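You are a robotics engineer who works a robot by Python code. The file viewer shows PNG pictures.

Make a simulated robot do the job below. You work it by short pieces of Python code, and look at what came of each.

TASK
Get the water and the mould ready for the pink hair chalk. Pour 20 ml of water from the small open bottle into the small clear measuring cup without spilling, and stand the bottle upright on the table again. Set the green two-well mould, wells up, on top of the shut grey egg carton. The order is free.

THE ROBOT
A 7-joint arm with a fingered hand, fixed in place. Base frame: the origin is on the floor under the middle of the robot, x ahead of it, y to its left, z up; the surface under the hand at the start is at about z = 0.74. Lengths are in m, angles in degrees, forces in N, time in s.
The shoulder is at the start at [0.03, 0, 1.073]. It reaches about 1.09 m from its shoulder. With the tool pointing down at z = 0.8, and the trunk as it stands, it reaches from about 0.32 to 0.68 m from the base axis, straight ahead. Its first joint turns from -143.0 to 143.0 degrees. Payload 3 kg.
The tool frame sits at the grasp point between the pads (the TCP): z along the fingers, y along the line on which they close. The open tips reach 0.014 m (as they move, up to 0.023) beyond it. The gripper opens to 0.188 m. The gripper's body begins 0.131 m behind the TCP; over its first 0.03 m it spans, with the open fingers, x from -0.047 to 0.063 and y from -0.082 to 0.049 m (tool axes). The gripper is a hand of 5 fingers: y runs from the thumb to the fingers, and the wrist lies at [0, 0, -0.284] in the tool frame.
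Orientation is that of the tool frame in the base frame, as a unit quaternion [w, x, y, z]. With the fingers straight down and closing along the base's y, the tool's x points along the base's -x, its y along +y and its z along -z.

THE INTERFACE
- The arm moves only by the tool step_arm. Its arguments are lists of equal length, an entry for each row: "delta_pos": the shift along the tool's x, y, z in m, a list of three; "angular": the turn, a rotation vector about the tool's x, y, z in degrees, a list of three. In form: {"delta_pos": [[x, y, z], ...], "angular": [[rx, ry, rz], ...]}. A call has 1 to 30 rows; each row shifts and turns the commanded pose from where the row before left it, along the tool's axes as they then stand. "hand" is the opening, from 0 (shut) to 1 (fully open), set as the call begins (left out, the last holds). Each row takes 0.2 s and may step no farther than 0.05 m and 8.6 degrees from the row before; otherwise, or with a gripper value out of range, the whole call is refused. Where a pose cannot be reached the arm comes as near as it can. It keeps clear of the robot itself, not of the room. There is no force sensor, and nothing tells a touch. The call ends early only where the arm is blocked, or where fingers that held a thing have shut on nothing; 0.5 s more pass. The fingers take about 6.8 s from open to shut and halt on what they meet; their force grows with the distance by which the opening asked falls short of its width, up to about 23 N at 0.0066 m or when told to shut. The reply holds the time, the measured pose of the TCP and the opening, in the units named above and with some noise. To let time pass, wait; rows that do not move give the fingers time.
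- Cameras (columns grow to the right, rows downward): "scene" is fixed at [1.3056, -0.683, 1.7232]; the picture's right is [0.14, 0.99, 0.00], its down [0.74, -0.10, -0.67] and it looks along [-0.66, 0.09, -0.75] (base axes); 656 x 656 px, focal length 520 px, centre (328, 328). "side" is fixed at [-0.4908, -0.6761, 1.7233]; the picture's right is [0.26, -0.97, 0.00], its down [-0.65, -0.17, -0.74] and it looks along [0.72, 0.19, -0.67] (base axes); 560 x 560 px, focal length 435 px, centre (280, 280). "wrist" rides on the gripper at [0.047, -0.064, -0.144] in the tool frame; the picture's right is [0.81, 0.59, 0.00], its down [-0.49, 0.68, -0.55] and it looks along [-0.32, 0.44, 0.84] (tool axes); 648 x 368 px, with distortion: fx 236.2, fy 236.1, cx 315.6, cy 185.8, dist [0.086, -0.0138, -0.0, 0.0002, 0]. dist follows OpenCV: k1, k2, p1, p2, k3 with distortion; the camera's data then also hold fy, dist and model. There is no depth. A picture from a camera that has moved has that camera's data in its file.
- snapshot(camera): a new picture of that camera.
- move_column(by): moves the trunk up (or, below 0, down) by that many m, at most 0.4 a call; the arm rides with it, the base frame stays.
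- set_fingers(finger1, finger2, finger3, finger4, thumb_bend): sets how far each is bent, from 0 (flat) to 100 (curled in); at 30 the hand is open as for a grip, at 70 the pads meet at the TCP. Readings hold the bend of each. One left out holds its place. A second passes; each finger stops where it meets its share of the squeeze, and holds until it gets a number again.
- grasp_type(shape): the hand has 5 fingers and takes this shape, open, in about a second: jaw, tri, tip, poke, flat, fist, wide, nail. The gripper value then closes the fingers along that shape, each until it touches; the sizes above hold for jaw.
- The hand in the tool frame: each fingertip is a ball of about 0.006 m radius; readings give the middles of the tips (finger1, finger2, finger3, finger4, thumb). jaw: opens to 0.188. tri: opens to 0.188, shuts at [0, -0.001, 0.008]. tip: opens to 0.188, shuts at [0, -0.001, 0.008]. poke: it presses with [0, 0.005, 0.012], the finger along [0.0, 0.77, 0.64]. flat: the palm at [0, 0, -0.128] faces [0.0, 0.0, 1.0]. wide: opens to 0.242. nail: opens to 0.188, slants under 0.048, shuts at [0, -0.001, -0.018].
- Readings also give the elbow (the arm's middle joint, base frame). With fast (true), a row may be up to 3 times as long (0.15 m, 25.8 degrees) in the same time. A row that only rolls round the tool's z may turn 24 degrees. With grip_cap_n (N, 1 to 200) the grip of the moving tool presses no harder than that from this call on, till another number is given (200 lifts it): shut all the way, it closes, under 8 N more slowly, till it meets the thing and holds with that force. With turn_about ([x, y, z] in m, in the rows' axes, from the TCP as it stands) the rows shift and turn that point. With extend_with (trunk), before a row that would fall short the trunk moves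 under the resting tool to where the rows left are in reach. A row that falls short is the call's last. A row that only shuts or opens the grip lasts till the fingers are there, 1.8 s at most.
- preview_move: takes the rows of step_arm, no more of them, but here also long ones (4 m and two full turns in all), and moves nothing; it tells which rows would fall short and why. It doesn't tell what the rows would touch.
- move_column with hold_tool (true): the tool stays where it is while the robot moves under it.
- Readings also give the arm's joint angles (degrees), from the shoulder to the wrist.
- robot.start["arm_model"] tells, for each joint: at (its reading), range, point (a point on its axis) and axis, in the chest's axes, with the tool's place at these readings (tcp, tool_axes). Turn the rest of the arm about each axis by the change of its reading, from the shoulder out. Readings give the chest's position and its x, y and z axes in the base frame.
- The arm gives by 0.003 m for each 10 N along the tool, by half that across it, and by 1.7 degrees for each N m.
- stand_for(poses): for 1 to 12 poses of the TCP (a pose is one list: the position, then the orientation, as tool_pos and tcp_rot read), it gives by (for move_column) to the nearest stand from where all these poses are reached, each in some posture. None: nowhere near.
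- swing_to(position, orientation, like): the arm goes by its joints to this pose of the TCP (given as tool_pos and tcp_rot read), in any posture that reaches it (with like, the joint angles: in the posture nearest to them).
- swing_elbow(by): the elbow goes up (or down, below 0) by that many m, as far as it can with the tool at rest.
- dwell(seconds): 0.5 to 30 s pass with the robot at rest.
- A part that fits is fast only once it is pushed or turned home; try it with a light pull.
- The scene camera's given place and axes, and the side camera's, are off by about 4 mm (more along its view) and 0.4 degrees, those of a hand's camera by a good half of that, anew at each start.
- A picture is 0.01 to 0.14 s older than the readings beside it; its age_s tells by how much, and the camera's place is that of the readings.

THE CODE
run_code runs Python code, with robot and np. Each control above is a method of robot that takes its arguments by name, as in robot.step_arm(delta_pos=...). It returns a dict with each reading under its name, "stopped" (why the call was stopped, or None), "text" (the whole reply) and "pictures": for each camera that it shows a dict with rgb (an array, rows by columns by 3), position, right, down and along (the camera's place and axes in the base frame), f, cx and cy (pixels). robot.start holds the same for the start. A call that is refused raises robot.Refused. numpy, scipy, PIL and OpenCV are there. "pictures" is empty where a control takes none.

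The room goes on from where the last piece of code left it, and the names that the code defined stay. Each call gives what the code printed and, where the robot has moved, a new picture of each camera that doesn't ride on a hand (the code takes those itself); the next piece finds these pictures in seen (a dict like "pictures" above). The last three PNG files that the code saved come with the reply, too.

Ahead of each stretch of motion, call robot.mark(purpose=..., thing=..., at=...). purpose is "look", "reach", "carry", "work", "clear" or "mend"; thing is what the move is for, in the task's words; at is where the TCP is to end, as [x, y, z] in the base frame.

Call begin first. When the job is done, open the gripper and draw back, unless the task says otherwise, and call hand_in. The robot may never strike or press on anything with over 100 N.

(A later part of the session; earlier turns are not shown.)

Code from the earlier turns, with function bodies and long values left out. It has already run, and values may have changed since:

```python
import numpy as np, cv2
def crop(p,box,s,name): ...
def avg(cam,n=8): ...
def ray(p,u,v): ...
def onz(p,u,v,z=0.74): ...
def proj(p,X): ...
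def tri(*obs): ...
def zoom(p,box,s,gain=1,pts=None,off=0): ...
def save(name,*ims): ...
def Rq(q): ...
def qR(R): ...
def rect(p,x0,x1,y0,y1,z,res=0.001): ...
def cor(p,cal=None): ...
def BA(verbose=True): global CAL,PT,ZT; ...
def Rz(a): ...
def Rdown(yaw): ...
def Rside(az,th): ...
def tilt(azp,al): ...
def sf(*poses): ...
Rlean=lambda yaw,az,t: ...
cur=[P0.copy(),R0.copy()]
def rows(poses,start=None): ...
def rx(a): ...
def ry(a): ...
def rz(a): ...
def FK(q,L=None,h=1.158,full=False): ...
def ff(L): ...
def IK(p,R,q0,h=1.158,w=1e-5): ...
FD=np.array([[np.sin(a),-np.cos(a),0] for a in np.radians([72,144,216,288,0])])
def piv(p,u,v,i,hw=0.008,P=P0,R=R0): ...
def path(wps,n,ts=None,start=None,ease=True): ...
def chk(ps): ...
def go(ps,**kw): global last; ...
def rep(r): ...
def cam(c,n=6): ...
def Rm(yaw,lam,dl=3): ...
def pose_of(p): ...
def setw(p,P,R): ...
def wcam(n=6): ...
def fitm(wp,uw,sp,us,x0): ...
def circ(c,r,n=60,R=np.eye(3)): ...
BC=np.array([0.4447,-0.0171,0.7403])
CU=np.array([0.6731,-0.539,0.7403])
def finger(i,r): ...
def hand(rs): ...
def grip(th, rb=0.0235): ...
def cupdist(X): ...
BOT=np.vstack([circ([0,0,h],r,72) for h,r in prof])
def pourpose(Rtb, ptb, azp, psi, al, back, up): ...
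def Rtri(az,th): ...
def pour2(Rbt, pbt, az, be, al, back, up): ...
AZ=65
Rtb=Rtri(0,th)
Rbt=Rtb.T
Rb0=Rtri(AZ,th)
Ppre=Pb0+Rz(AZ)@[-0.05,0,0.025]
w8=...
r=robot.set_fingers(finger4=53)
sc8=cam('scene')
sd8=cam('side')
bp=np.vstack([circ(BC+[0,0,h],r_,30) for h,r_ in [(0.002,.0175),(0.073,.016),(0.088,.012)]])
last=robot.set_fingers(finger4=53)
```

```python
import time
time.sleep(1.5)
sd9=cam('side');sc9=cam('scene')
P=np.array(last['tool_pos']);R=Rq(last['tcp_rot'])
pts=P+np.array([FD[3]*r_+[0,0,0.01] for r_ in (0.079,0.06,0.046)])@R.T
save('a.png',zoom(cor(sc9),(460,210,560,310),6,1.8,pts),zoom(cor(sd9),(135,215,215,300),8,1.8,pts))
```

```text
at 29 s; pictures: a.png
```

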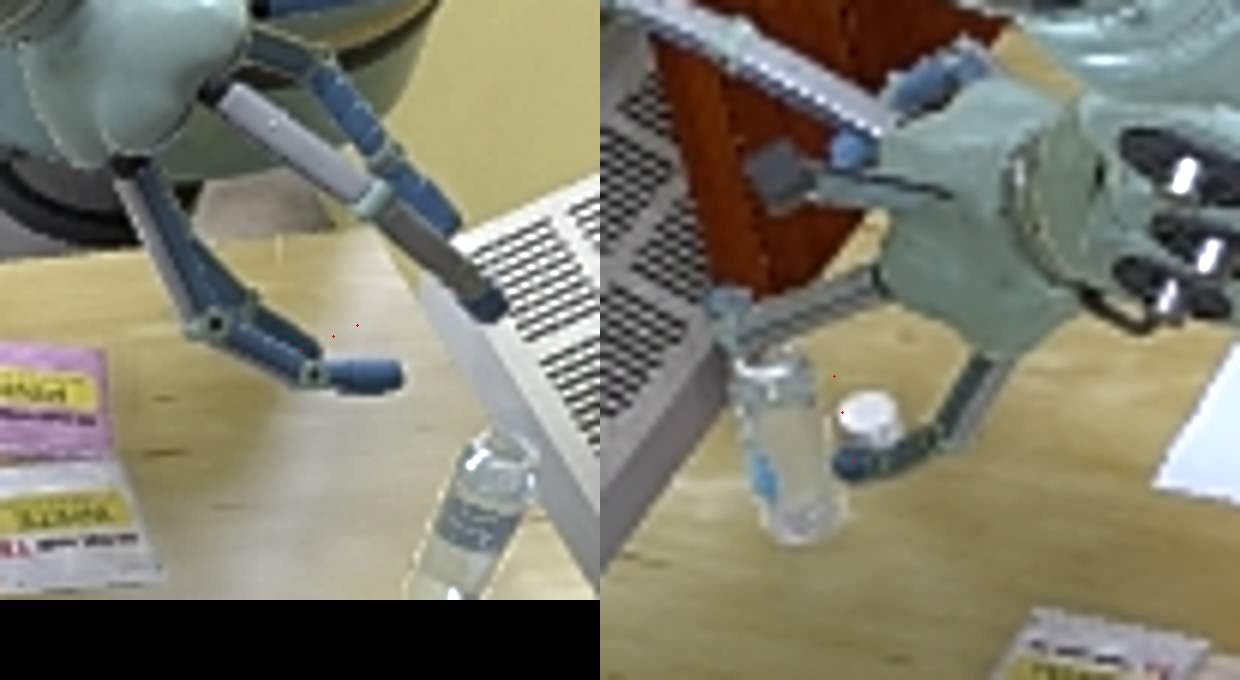

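```python
last=robot.move_column(by=-0.08);cur[0]=cur[0]-[0,0,0.08];rep(last)
w9=wcam();sd9=cam('side');sc9=cam('scene');r9=last
save('a.png',zoom(w9,(0,0,648,368),2,1.4))
save('b.png',zoom(cor(sc9),(460,235,570,345),6,1.8),zoom(cor(sd9),(135,230,215,315),8,1.8))
```

```text
t 30.2 stopped None pos [0.4222, -0.0671, 0.8302] err mm [1.5 1.5 1.7] rot err [-0.07  0.22 -0.29]
open 0.1235 bend [0.0, 55.0, 55.0, 51.0, 56.0] tips [[0.1362, -0.044, -0.0176], [0.0251, 0.0335, 0.0074], [-0.0244, 0.0331, 0.008], [-0.0474, -0.0151, 0.0095], [-0.0001, -0.039, 0.0087]] q [28.7, 20.0, 28.6, 23.3, 13.1, 20.4, -56.9] chest [0.0001, -0.0001, 1.0792]
at 30 s; pictures: scene, side, a.png, b.png
```

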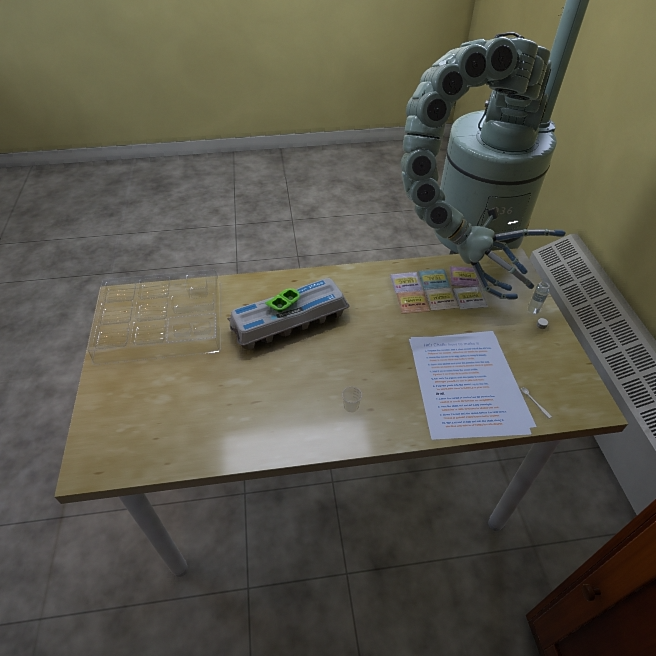

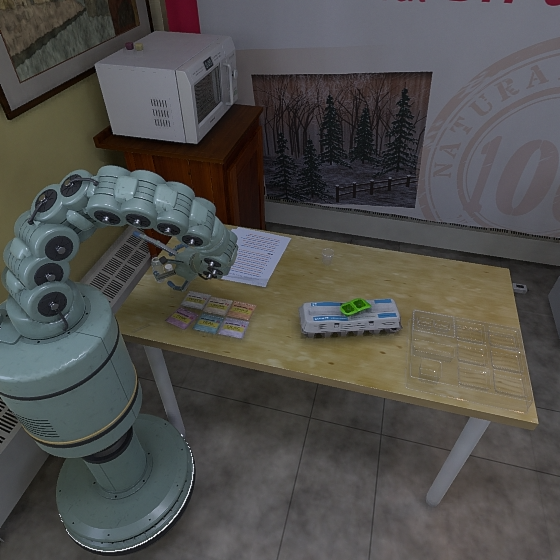

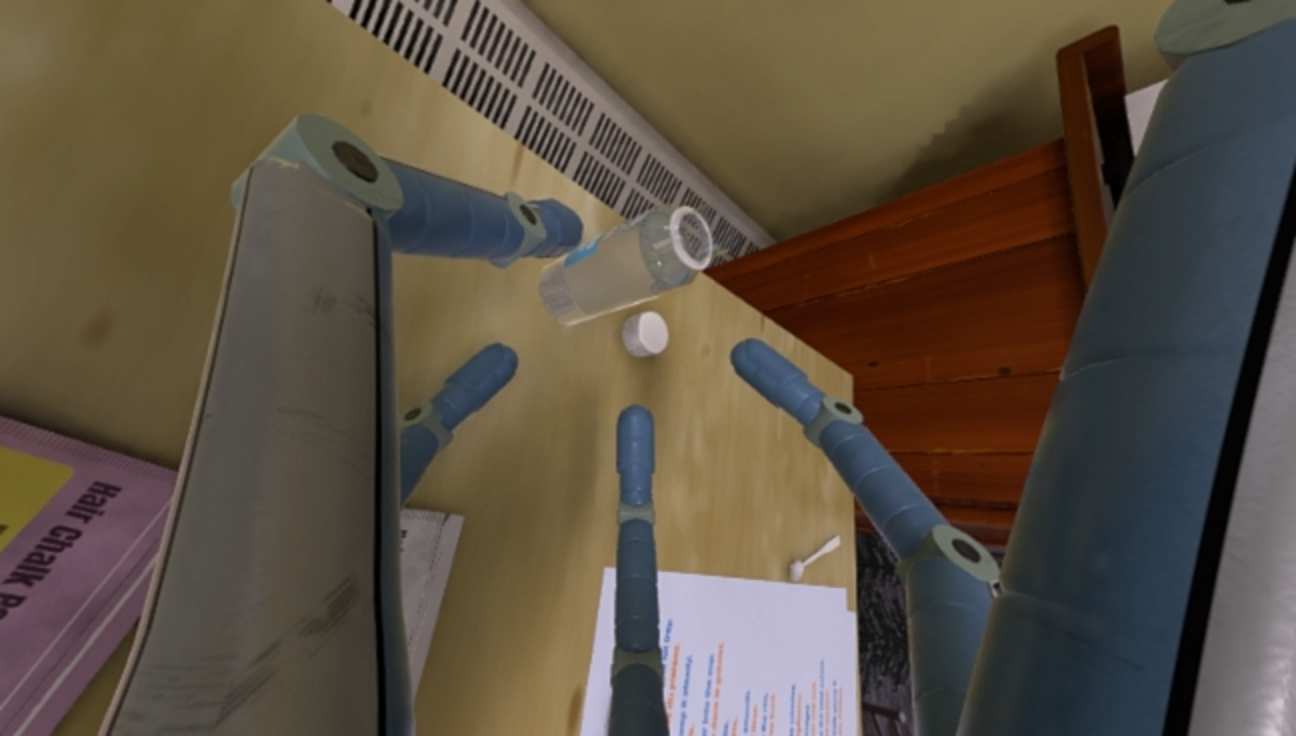

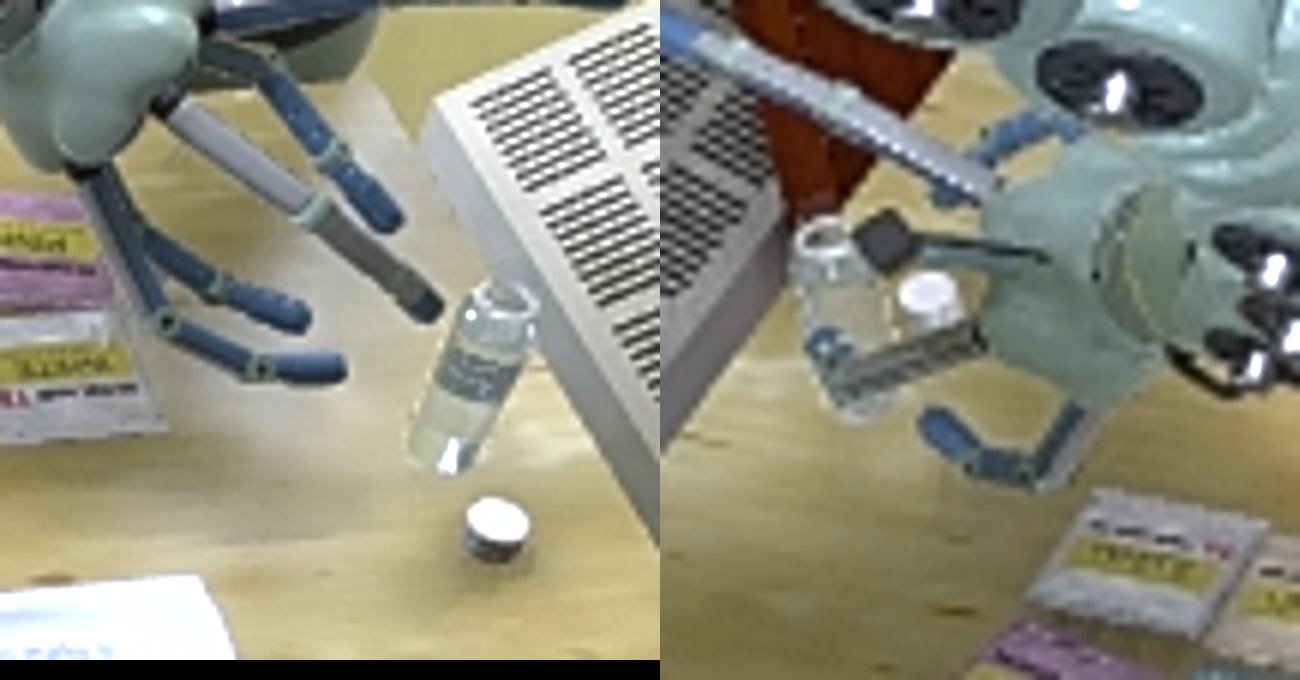

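```python
T9=w9['P']+np.array(r9['fingertips'])@w9['R'].T
bp=np.vstack([circ(BC+[0,0,h],r_,30) for h,r_ in [(0.002,.0175),(0.0725,.016),(0.088,.012)]]+[T9,PT['cap']])
save('a.png',zoom(cor(w9),(230,90,390,220),8,2.0,bp,20))
save('b.png',zoom(cor(w9),(262,95,367,170),12,2.4,None,30))
save('c.png',zoom(cor(sc9),(495,255,565,335),12,1.8,bp))
```

```text
at 30 s; pictures: a.png, b.png, c.png
```

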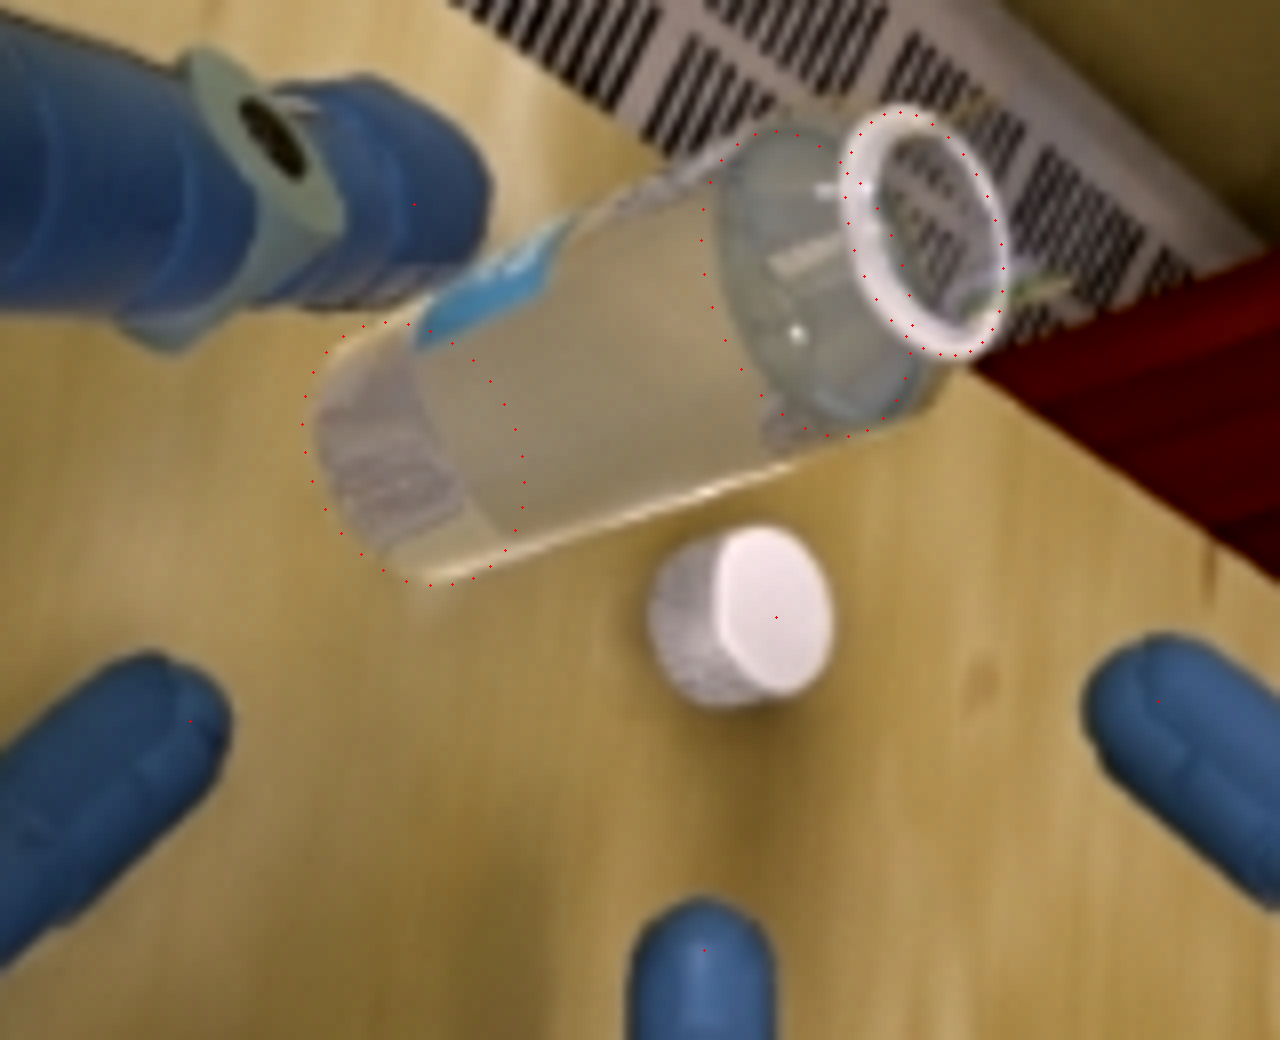

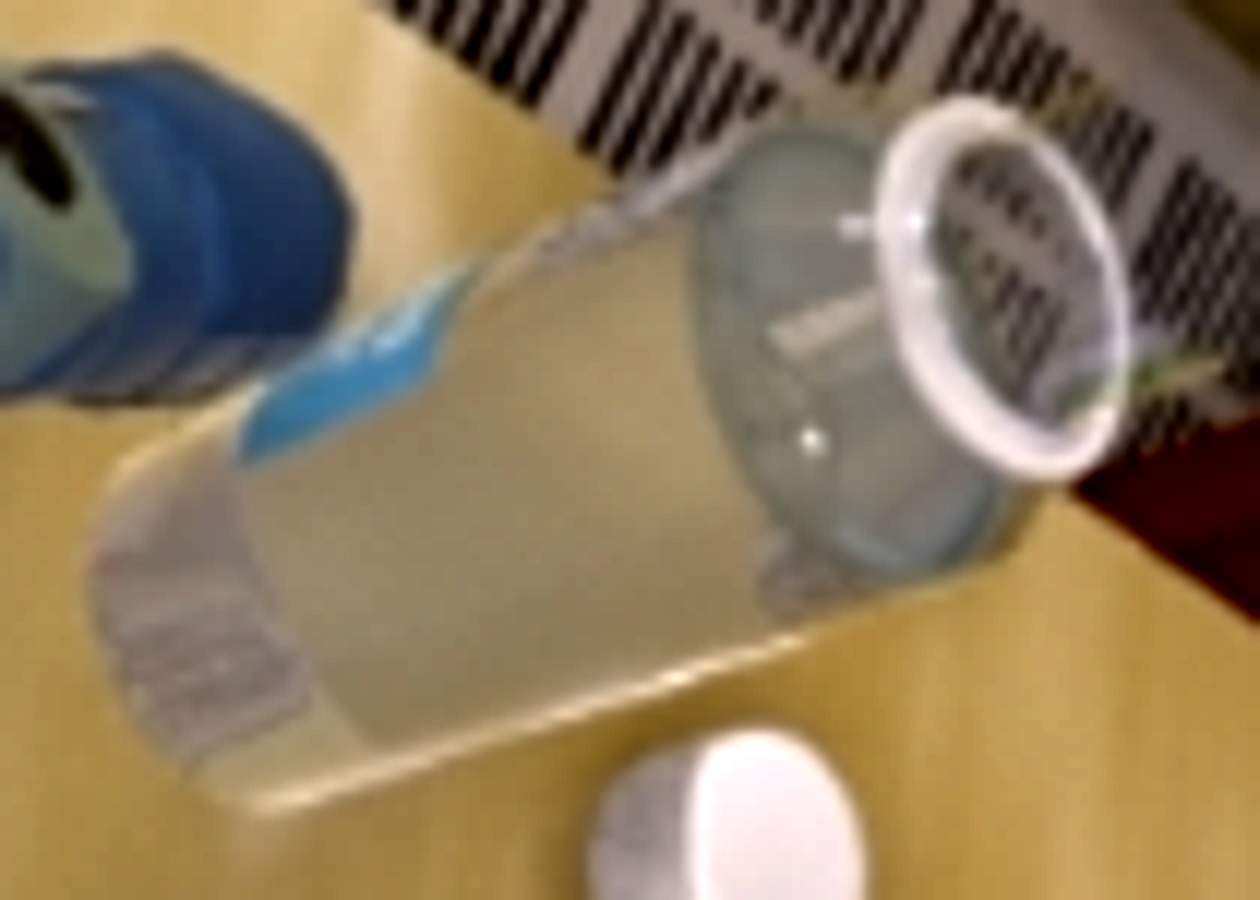

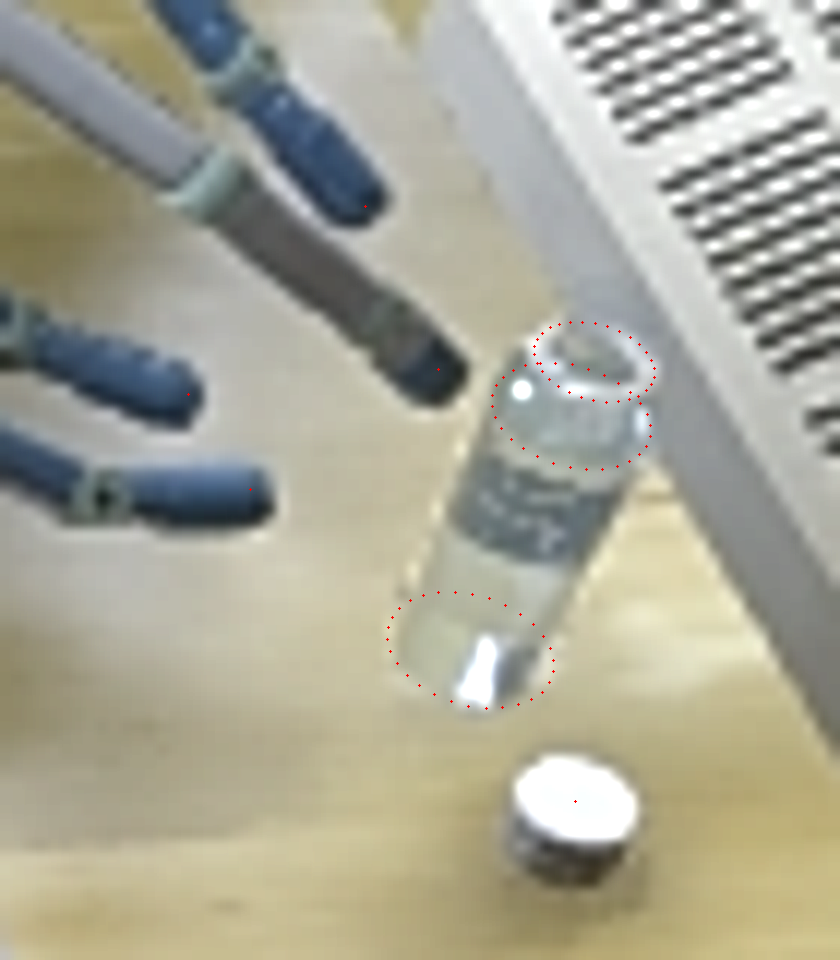

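```python
hc=0.051; ptb=np.array([0,0,hc])-Rtb@[0,0,0.008]; pbt=-Rbt@ptb
Pb0=BC+Rz(AZ)@ptb
cur[0]=np.array(last['tool_pos']);cur[1]=Rq(last['tcp_rot'])
robot.mark(purpose='reach',thing='small open bottle',at=Pb0.round(4).tolist())
ps=path([(Pb0+Rz(AZ)@[-0.02,0,0.01],Rb0),(Pb0,Rb0)],9)
if chk(ps):
    go(ps,grip_cap_n=10)
    w10=wcam();sc10=cam('scene');r10=last
    T=w10['P']+np.array(last['fingertips'])@w10['R'].T;print(((T-BC)@Rz(AZ)).round(4))
    bp=np.vstack([circ(BC+[0,0,h],r_,30) for h,r_ in [(0.002,.0172),(0.074,.0158),(0.088,.012)]]+[T])
    save('a.png',zoom(cor(w10),(230,80,440,230),6,2.0,bp,20))
    save('b.png',zoom(cor(sc10),(495,255,565,335),12,1.8,bp))
```

```text
max step 0.009 0.1
every row is in reach
fingertips at the last pose, as now bent (base frame): [[0.424, 0.047, 0.92], [0.479, -0.019, 0.812], [0.468, -0.043, 0.769], [0.419, -0.032, 0.75], [0.408, -0.001, 0.79]]
t 32.4 stopped None pos [0.4403, -0.023, 0.7947] err mm [-1.5  0.2 -0.8] rot err [0.   0.06 0.31]
open 0.1235 bend [0.0, 55.0, 55.0, 53.0, 56.0] tips [[0.1362, -0.044, -0.0176], [0.0251, 0.0335, 0.0074], [-0.0244, 0.0331, 0.008], [-0.0438, -0.0145, 0.0079], [-0.0001, -0.039, 0.0087]] q [22.5, 21.7, 28.4, 23.8, 21.5, 18.5, -63.3] chest [-0.0006, -0.0011, 1.078]
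[[ 4.990e-02  4.570e-02  1.793e-01]
 [ 1.260e-02 -3.190e-02  7.170e-02]
 [-1.320e-02 -3.160e-02  2.940e-02]
 [-2.380e-02  1.590e-02  1.310e-02]
 [-1.000e-04  4.050e-02  4.970e-02]]
at 32 s; pictures: scene, side, a.png, b.png
```

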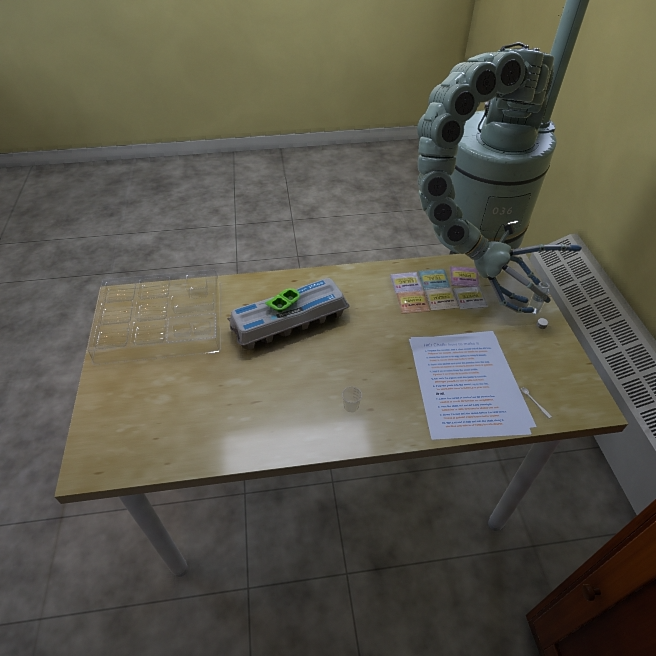

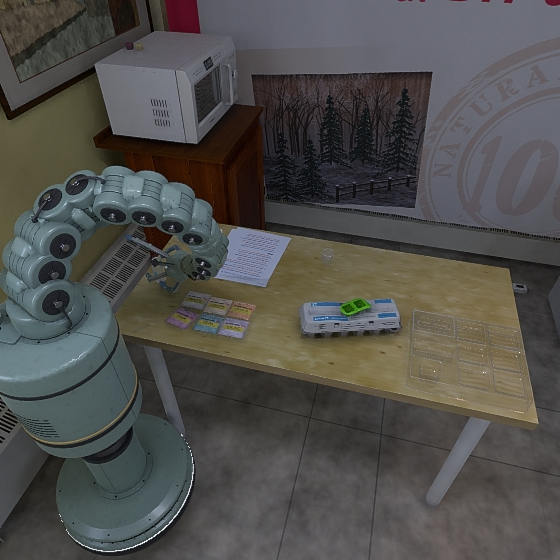

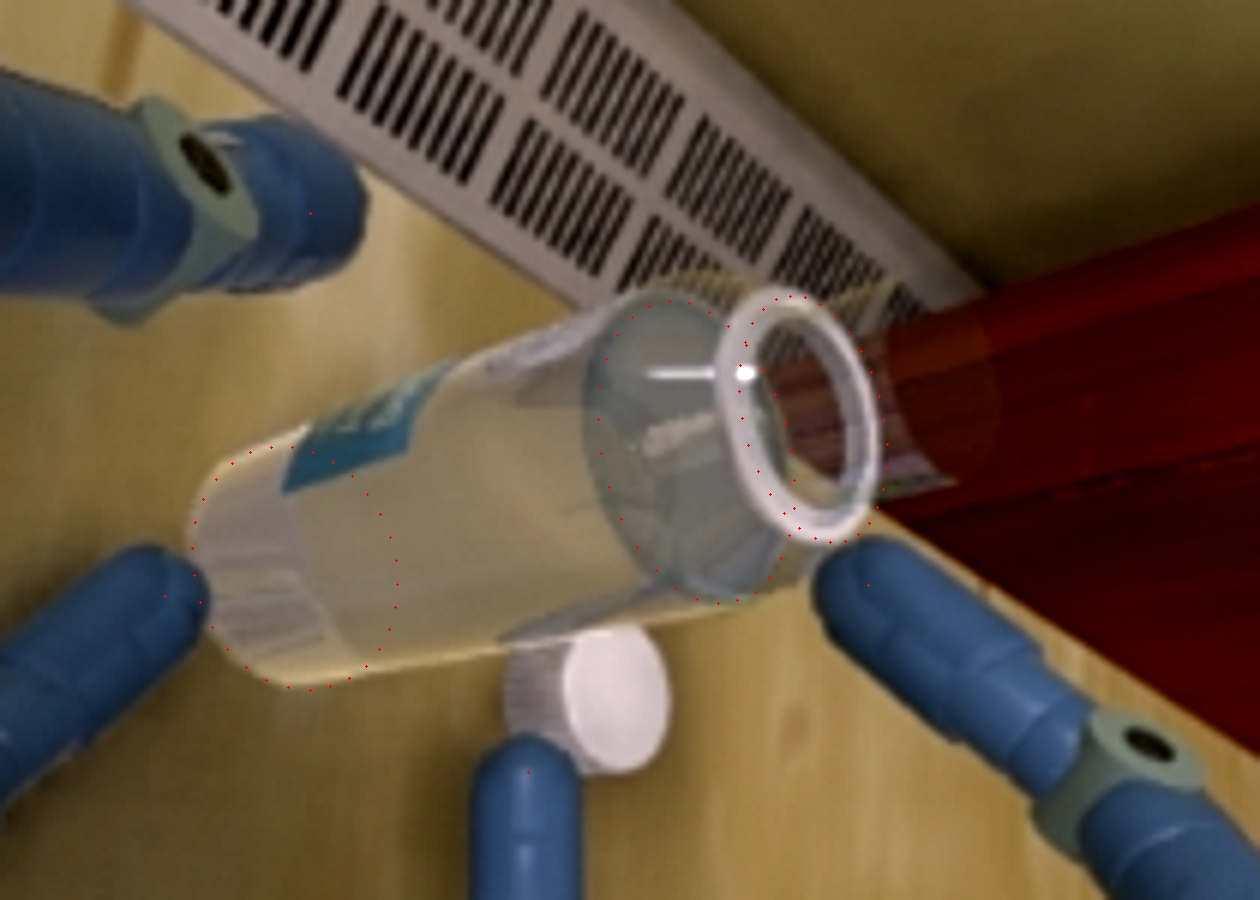

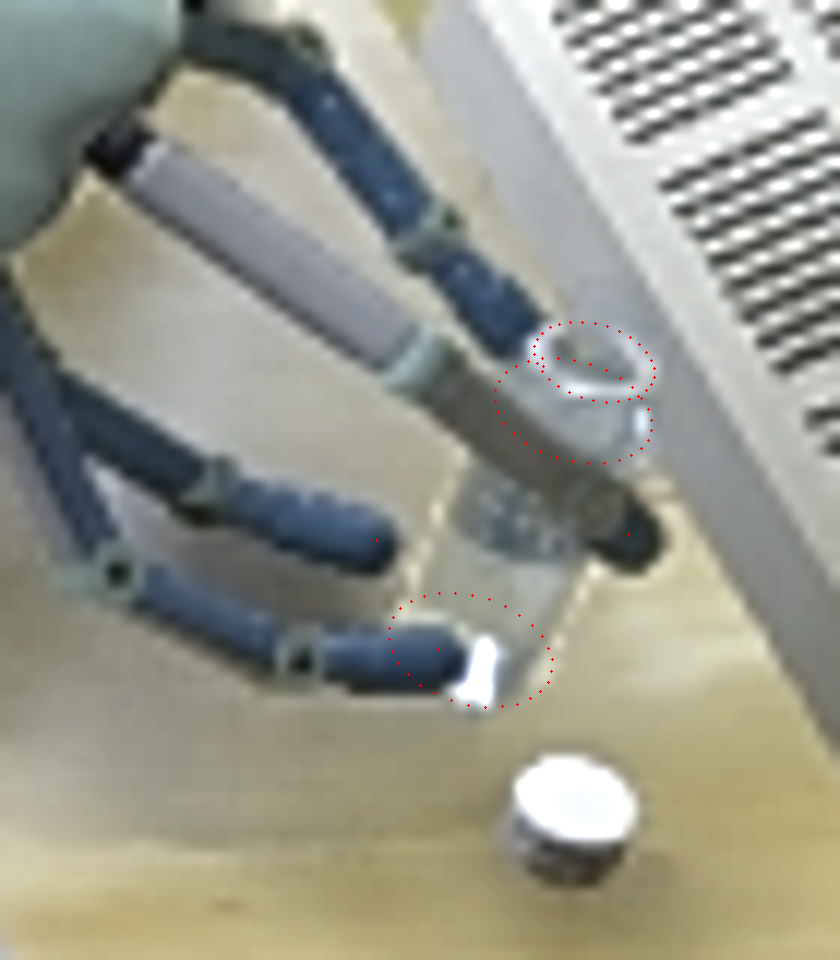

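```python
last=robot.set_fingers(finger2=60.2,finger3=60.2,thumb_bend=63.5);rep(last)
wa=wcam(2)
last=robot.set_fingers(finger2=64,finger3=64,thumb_bend=67);rep(last)
w11=wcam();sc11=cam('scene')
save('a.png',zoom(cor(wa),(230,100,410,220),4,2.0,bp[:90],20),zoom(cor(w11),(230,100,410,220),4,2.0,bp[:90],20))
save('b.png',zoom(cor(sc11),(495,255,565,335),12,1.8,bp[:90]))
```

```text
t 33.5 stopped None pos [0.4403, -0.0231, 0.7948] err mm [-1.5  0.1 -0.7] rot err [0.   0.06 0.31]
open 0.1248 bend [0.0, 60.0, 60.0, 53.0, 63.0] tips [[0.1362, -0.044, -0.0176], [0.0172, 0.0238, 0.0075], [-0.017, 0.0235, 0.0077], [-0.0438, -0.0145, 0.0079], [-0.0003, -0.0225, 0.0073]] q [22.6, 21.7, 28.4, 23.8, 21.4, 18.5, -63.3] chest [-0.0006, -0.0011, 1.078]
t 34.4 stopped None pos [0.4401, -0.0233, 0.7949] err mm [-1.7 -0.1 -0.6] rot err [0.   0.06 0.31]
open 0.1257 bend [0.0, 61.0, 62.0, 53.0, 66.0] tips [[0.1362, -0.044, -0.0176], [0.0142, 0.0211, 0.0091], [-0.0151, 0.0199, 0.0085], [-0.0438, -0.0145, 0.0079], [0.0004, -0.0191, 0.0087]] q [22.6, 21.7, 28.4, 23.8, 21.4, 18.5, -63.2] chest [-0.0007, -0.0011, 1.078]
at 34 s; pictures: scene, side, a.png, b.png
```

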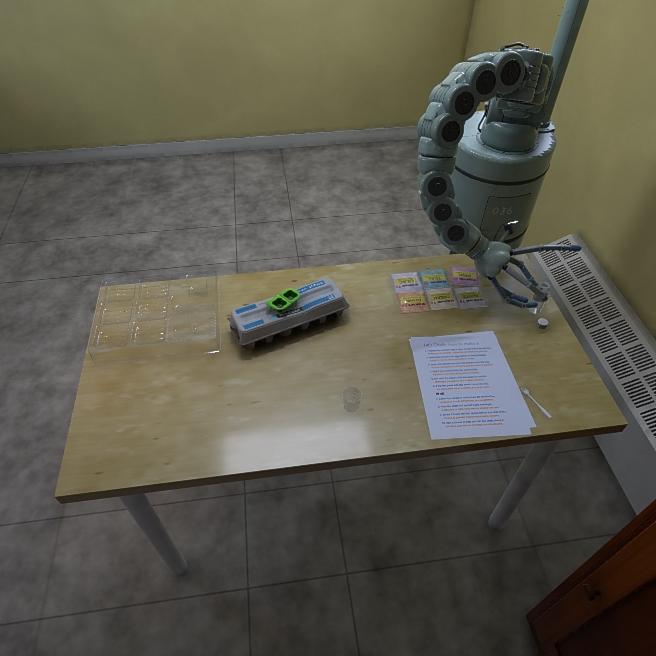

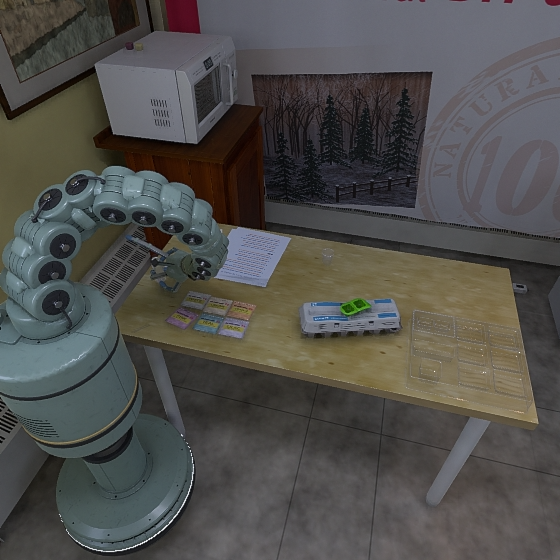

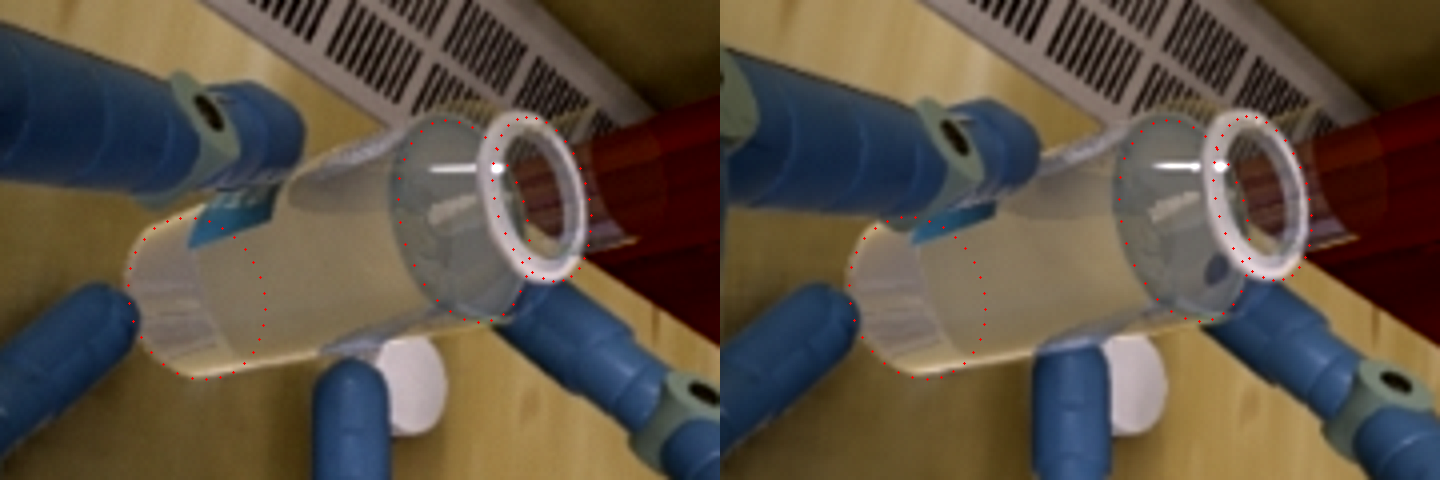

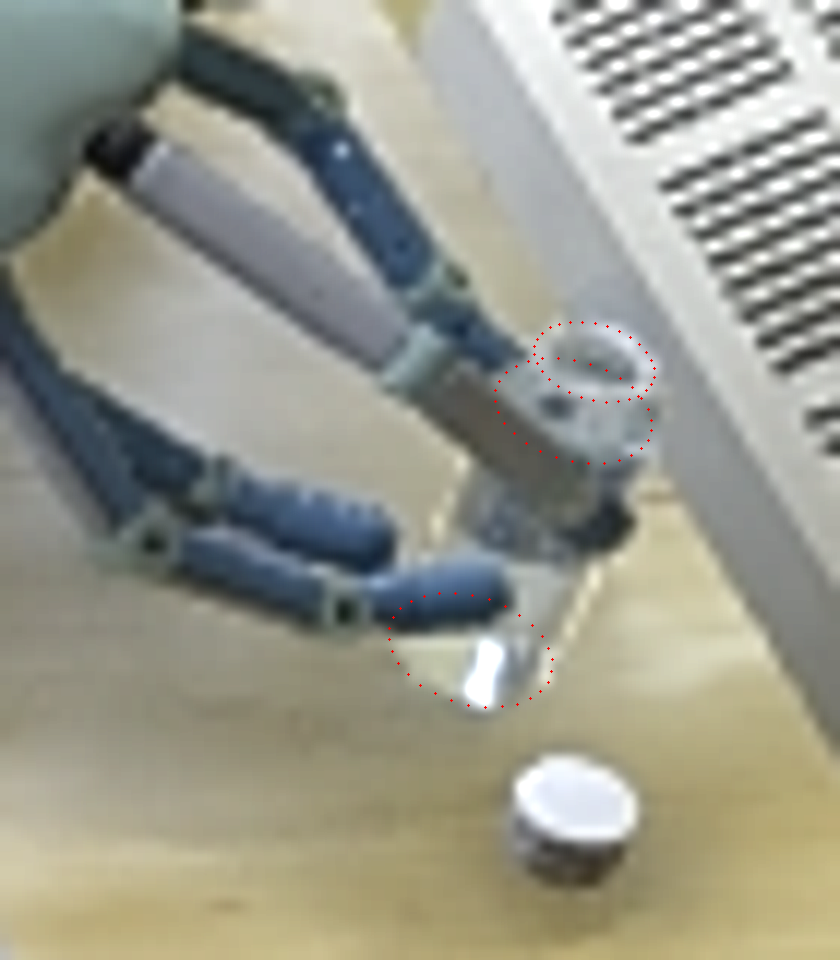

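```python
Pgrip=np.mean([r10['tool_pos'],last['tool_pos']],0);Rgrip=Rq(last['tcp_rot'])
cur[0]=Pgrip.copy();cur[1]=Rgrip.copy()
robot.mark(purpose='carry',thing='small open bottle',at=[0.645,-0.565,0.82])
go(path([(cur[0]+[0,-0.003,0.04],cur[1])],6))
w12=wcam();sc12=cam('scene')
Rbt=Rgrip.T@Rz(AZ); pbt=Rgrip.T@(BC-Pgrip)
def botpts(P,R,pr=((0.002,.0172),(0.088,.012))): return (np.vstack([circ([0,0,h],r_,30) for h,r_ in pr])@Rbt.T+pbt)@R.T+P
bp=botpts(w12['P'],w12['R'])
save('a.png',zoom(cor(w12),(230,100,410,220),7,2.0,bp,20))
save('b.png',zoom(cor(sc12),(500,245,570,325),12,1.8,bp))
```

```text
t 36.0 stopped None pos [0.4396, -0.0259, 0.8343] err mm [-0.6  0.3 -0.5] rot err [ 0.15 -0.02 -0.2 ]
open 0.1257 bend [0.0, 61.0, 62.0, 53.0, 66.0] tips [[0.1362, -0.044, -0.0176], [0.0142, 0.0211, 0.0091], [-0.0151, 0.0199, 0.0085], [-0.0438, -0.0145, 0.0079], [0.0004, -0.0191, 0.0087]] q [27.3, 19.5, 26.3, 25.2, 19.4, 18.1, -58.4] chest [-0.0006, -0.0011, 1.078]
at 36 s; pictures: scene, side, a.png, b.png
```

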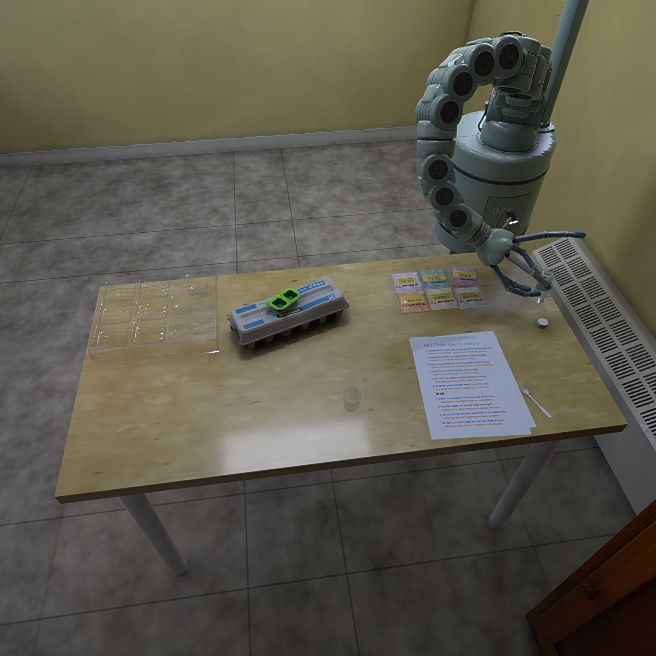

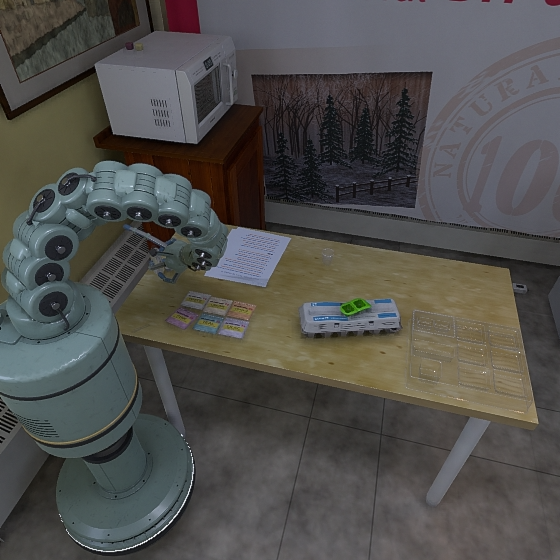

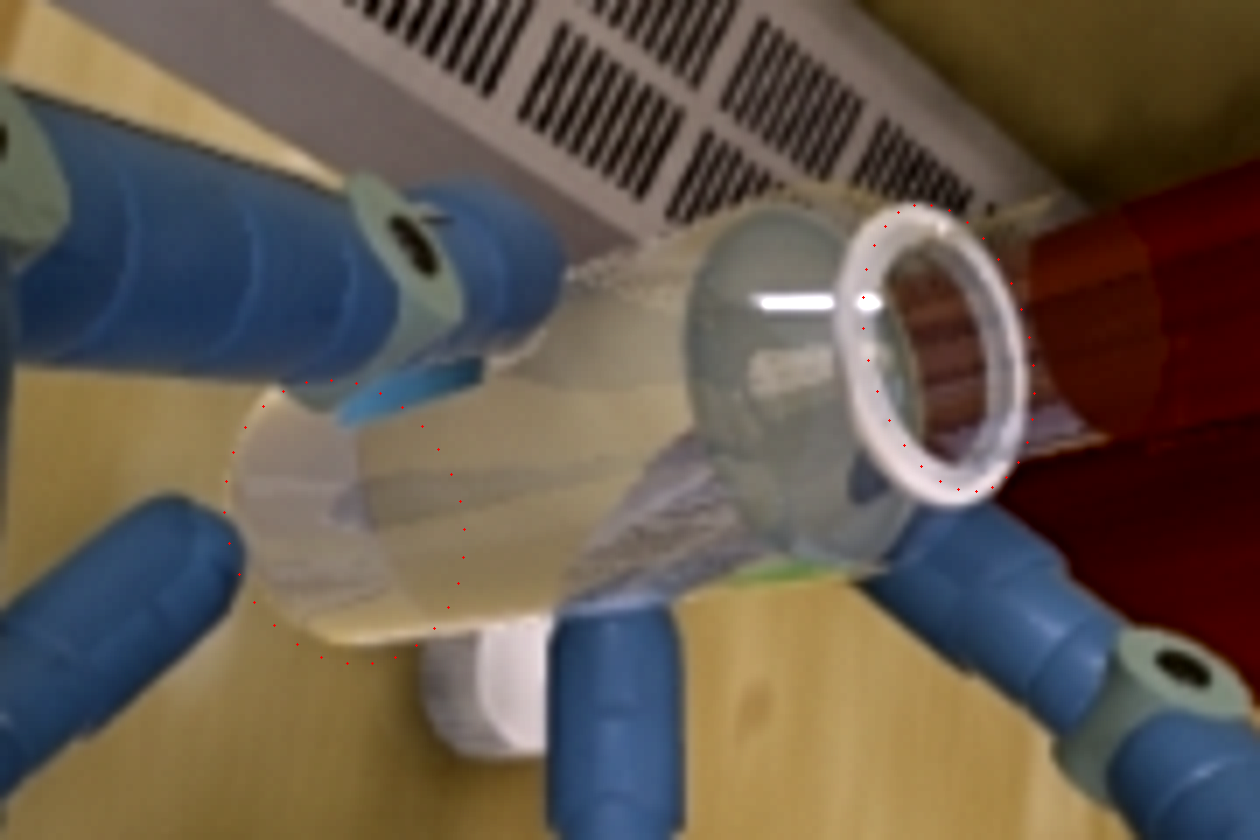

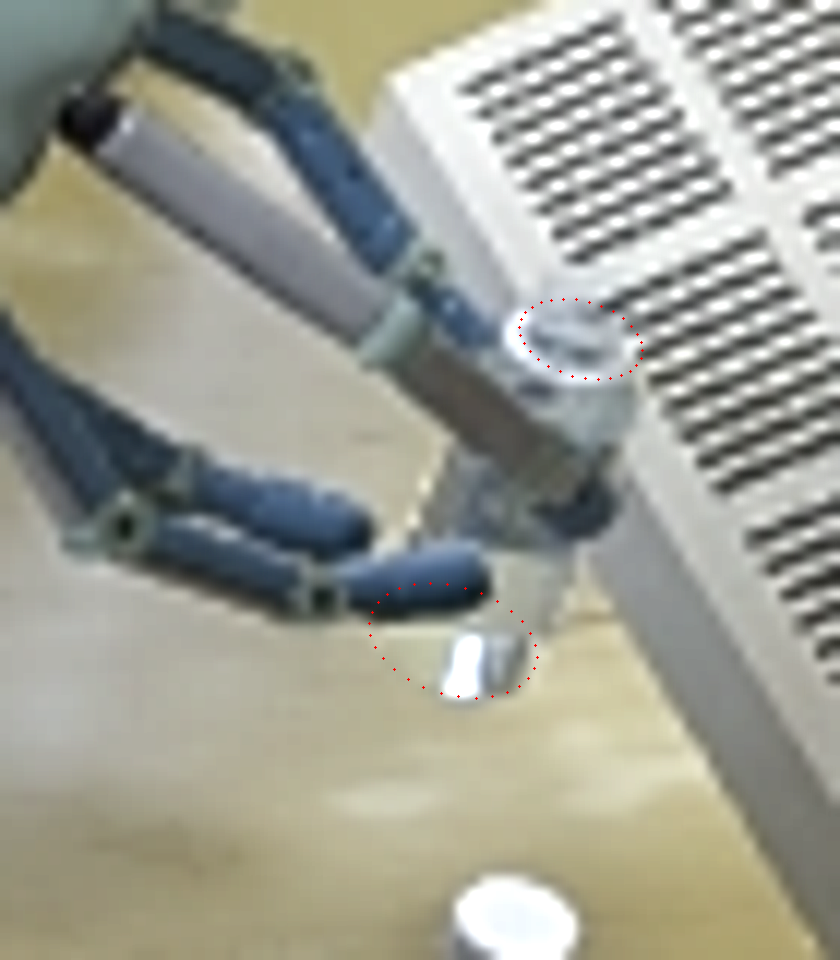

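```python
H=hand([0.143,0.0255,0.025,0.046,0.02])
def clr(P,R):
    X=np.c_[H[:,:3]@R.T+P,H[:,3]];B=(BOT@Rbt.T+pbt)@R.T+P
    return dict(tilt=round(float(np.degrees(np.arccos(min(1,(R@Rbt)[2,2])))),1),f=round(cupdist(X)*1000),b=round(cupdist(np.c_[B,np.zeros(len(B))])*1000,1),t=round((X[:,2]-X[:,3]).min()*1000-740.3),bt=round(B[:,2].min()*1000-740.3))
Pa,Ra,_,_,ph=pour2(Rbt,pbt,-39,39,18,.035,.07);print(Pa,ph)
ps=path([([0.50,-0.16,0.875],Rtri(38,33)),([0.575,-0.40,0.885],Rtri(-8,35)),([0.615,-0.545,0.872],Rtri(-33,37)@Rz(-6)),(Pa,Ra)],30,ts=[0,0.24,0.58,0.82,1])
q=np.array(last['joint angles'])
for i,(p,R) in enumerate(ps):
    q,e=IK(p,R,q,1.078)
    if i%2: print(i,p.round(3),clr(p,R),q.round(),round(e,4))
chk(ps)
```

```text
[ 0.62132487 -0.56580288  0.82750092] 20.38438773437601
1 [ 0.448 -0.041  0.841] {'tilt': 0.1, 'f': 418, 'b': np.float64(510.7), 't': 51, 'bt': 48} [ 29.  19.  26.  25.  20.  18. -57.] 0.0
3 [ 0.459 -0.064  0.851] {'tilt': 0.3, 'f': 412, 'b': np.float64(483.9), 't': 61, 'bt': 58} [ 31.  18.  27.  25.  21.  17. -55.] 0.0
5 [ 0.474 -0.097  0.862] {'tilt': 0.5, 'f': 385, 'b': np.float64(448.0), 't': 73, 'bt': 69} [ 33.  18.  27.  26.  22.  17. -52.] 0.0
7 [ 0.491 -0.137  0.872] {'tilt': 0.8, 'f': 353, 'b': np.float64(403.5), 't': 83, 'bt': 79} [ 35.  17.  28.  25.  25.  15. -49.] 0.0
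9 [ 0.51  -0.187  0.877] {'tilt': 1.2, 'f': 317, 'b': np.float64(350.3), 't': 88, 'bt': 84} [ 36.  17.  29.  25.  28.  14. -47.] 0.0
11 [ 0.53  -0.247  0.881] {'tilt': 1.6, 'f': 273, 'b': np.float64(287.4), 't': 92, 'bt': 87} [ 35.  16.  31.  25.  34.  12. -46.] 0.0
13 [ 0.549 -0.312  0.883] {'tilt': 2.2, 'f': 223, 'b': np.float64(220.2), 't': 96, 'bt': 90} [ 31.  16.  33.  24.  41.   9. -44.] 0.0
15 [ 0.568 -0.377  0.885] {'tilt': 2.8, 'f': 171, 'b': np.float64(156.6), 't': 97, 'bt': 91} [ 25.  16.  34.  22.  50.   8. -42.] 0.0
17 [ 0.586 -0.438  0.884] {'tilt': 3.4, 'f': 126, 'b': np.float64(100.3), 't': 97, 'bt': 90} [ 18.  18.  34.  19.  59.   7. -38.] 0.0
19 [ 0.602 -0.499  0.88 ] {'tilt': 4.7, 'f': 91, 'b': np.float64(55.4), 't': 93, 'bt': 86} [ 15.  20.  30.  16.  69.   6. -30.] 0.0
21 [ 0.613 -0.539  0.874] {'tilt': 6.4, 'f': 65, 'b': np.float64(39.6), 't': 87, 'bt': 79} [ 18.  23.  25.  14.  72.   5. -20.] 0.0
23 [ 0.618 -0.553  0.865] {'tilt': 8.8, 'f': 55, 'b': np.float64(32.9), 't': 78, 'bt': 70} [ 21.  24.  21.  13.  72.   5. -17.] 0.0
25 [ 0.62  -0.562  0.851] {'tilt': 12.3, 'f': 46, 'b': np.float64(28.5), 't': 63, 'bt': 55} [ 22.  25.  20.  12.  71.   4. -16.] 0.0
27 [ 0.621 -0.565  0.837] {'tilt': 15.7, 'f': 39, 'b': np.float64(28.6), 't': 50, 'bt': 41} [ 22.  26.  19.  12.  71.   4. -16.] 0.0
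29 [ 0.621 -0.566  0.828] {'tilt': 18.0, 'f': 30, 'b': np.float64(27.4), 't': 40, 'bt': 31} [ 22.  27.  18.  11.  70.   4. -17.] 0.0
max step 0.0346 6.43
every row is in reach
fingertips at the last pose, as now bent (base frame): [[0.719, -0.534, 0.926], [0.626, -0.591, 0.838], [0.607, -0.587, 0.815], [0.601, -0.554, 0.786], [0.633, -0.554, 0.816]]
at 36 s; pictures: scene, side
```

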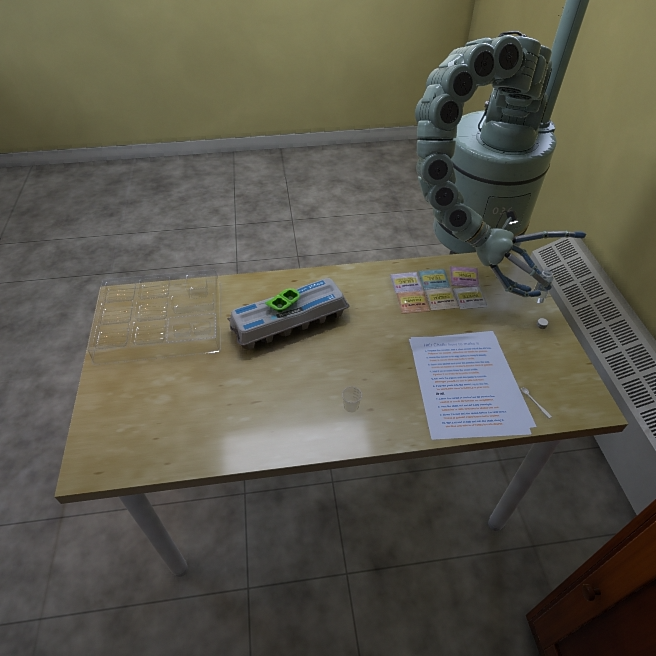

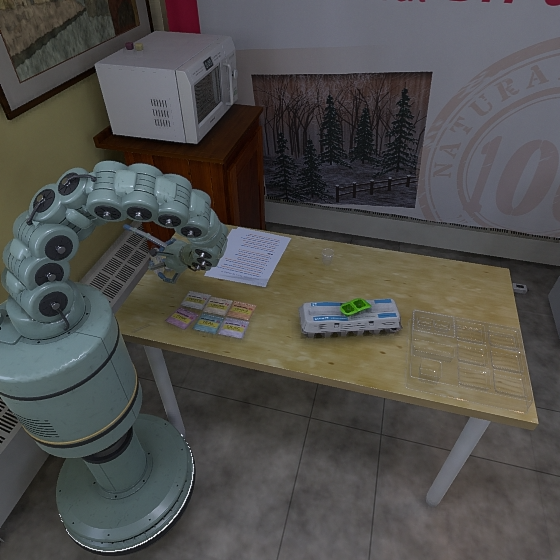

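```python
robot.mark(purpose='carry',thing='small open bottle',at=Pa.round(4).tolist())
go(ps)
w13=wcam(10);sc13=cam('scene',10);sd13=cam('side');r13=last
cp=np.vstack([circ(CU+[0,0,h],r_,40) for h,r_ in [(0.0,.0155),(0.045,.0212)]])
bp=np.vstack([botpts(w13['P'],w13['R']),cp])
save('a.png',zoom(w13,(0,0,648,368),2,1.4))
save('b.png',zoom(cor(w13),(190,30,410,220),6,2.0,bp,20))
save('c.png',zoom(cor(sc13),(305,320,395,420),8,1.6,bp),zoom(cor(sd13),(305,215,375,290),10,1.8,bp))
```

```text
t 42.2 stopped None pos [0.619, -0.5647, 0.8264] err mm [-2.3  1.1 -1.1] rot err [ 0.12 -0.21 -0.28]
open 0.1257 bend [0.0, 61.0, 62.0, 53.0, 66.0] tips [[0.1362, -0.044, -0.0176], [0.0142, 0.0211, 0.0091], [-0.0151, 0.0199, 0.0085], [-0.0438, -0.0145, 0.0079], [0.0004, -0.0191, 0.0087]] q [25.0, 26.2, 16.1, 12.4, 81.9, 3.2, -27.8] chest [-0.0, -0.0003, 1.0775]
at 43 s; pictures: scene, side, a.png, b.png, c.png
```

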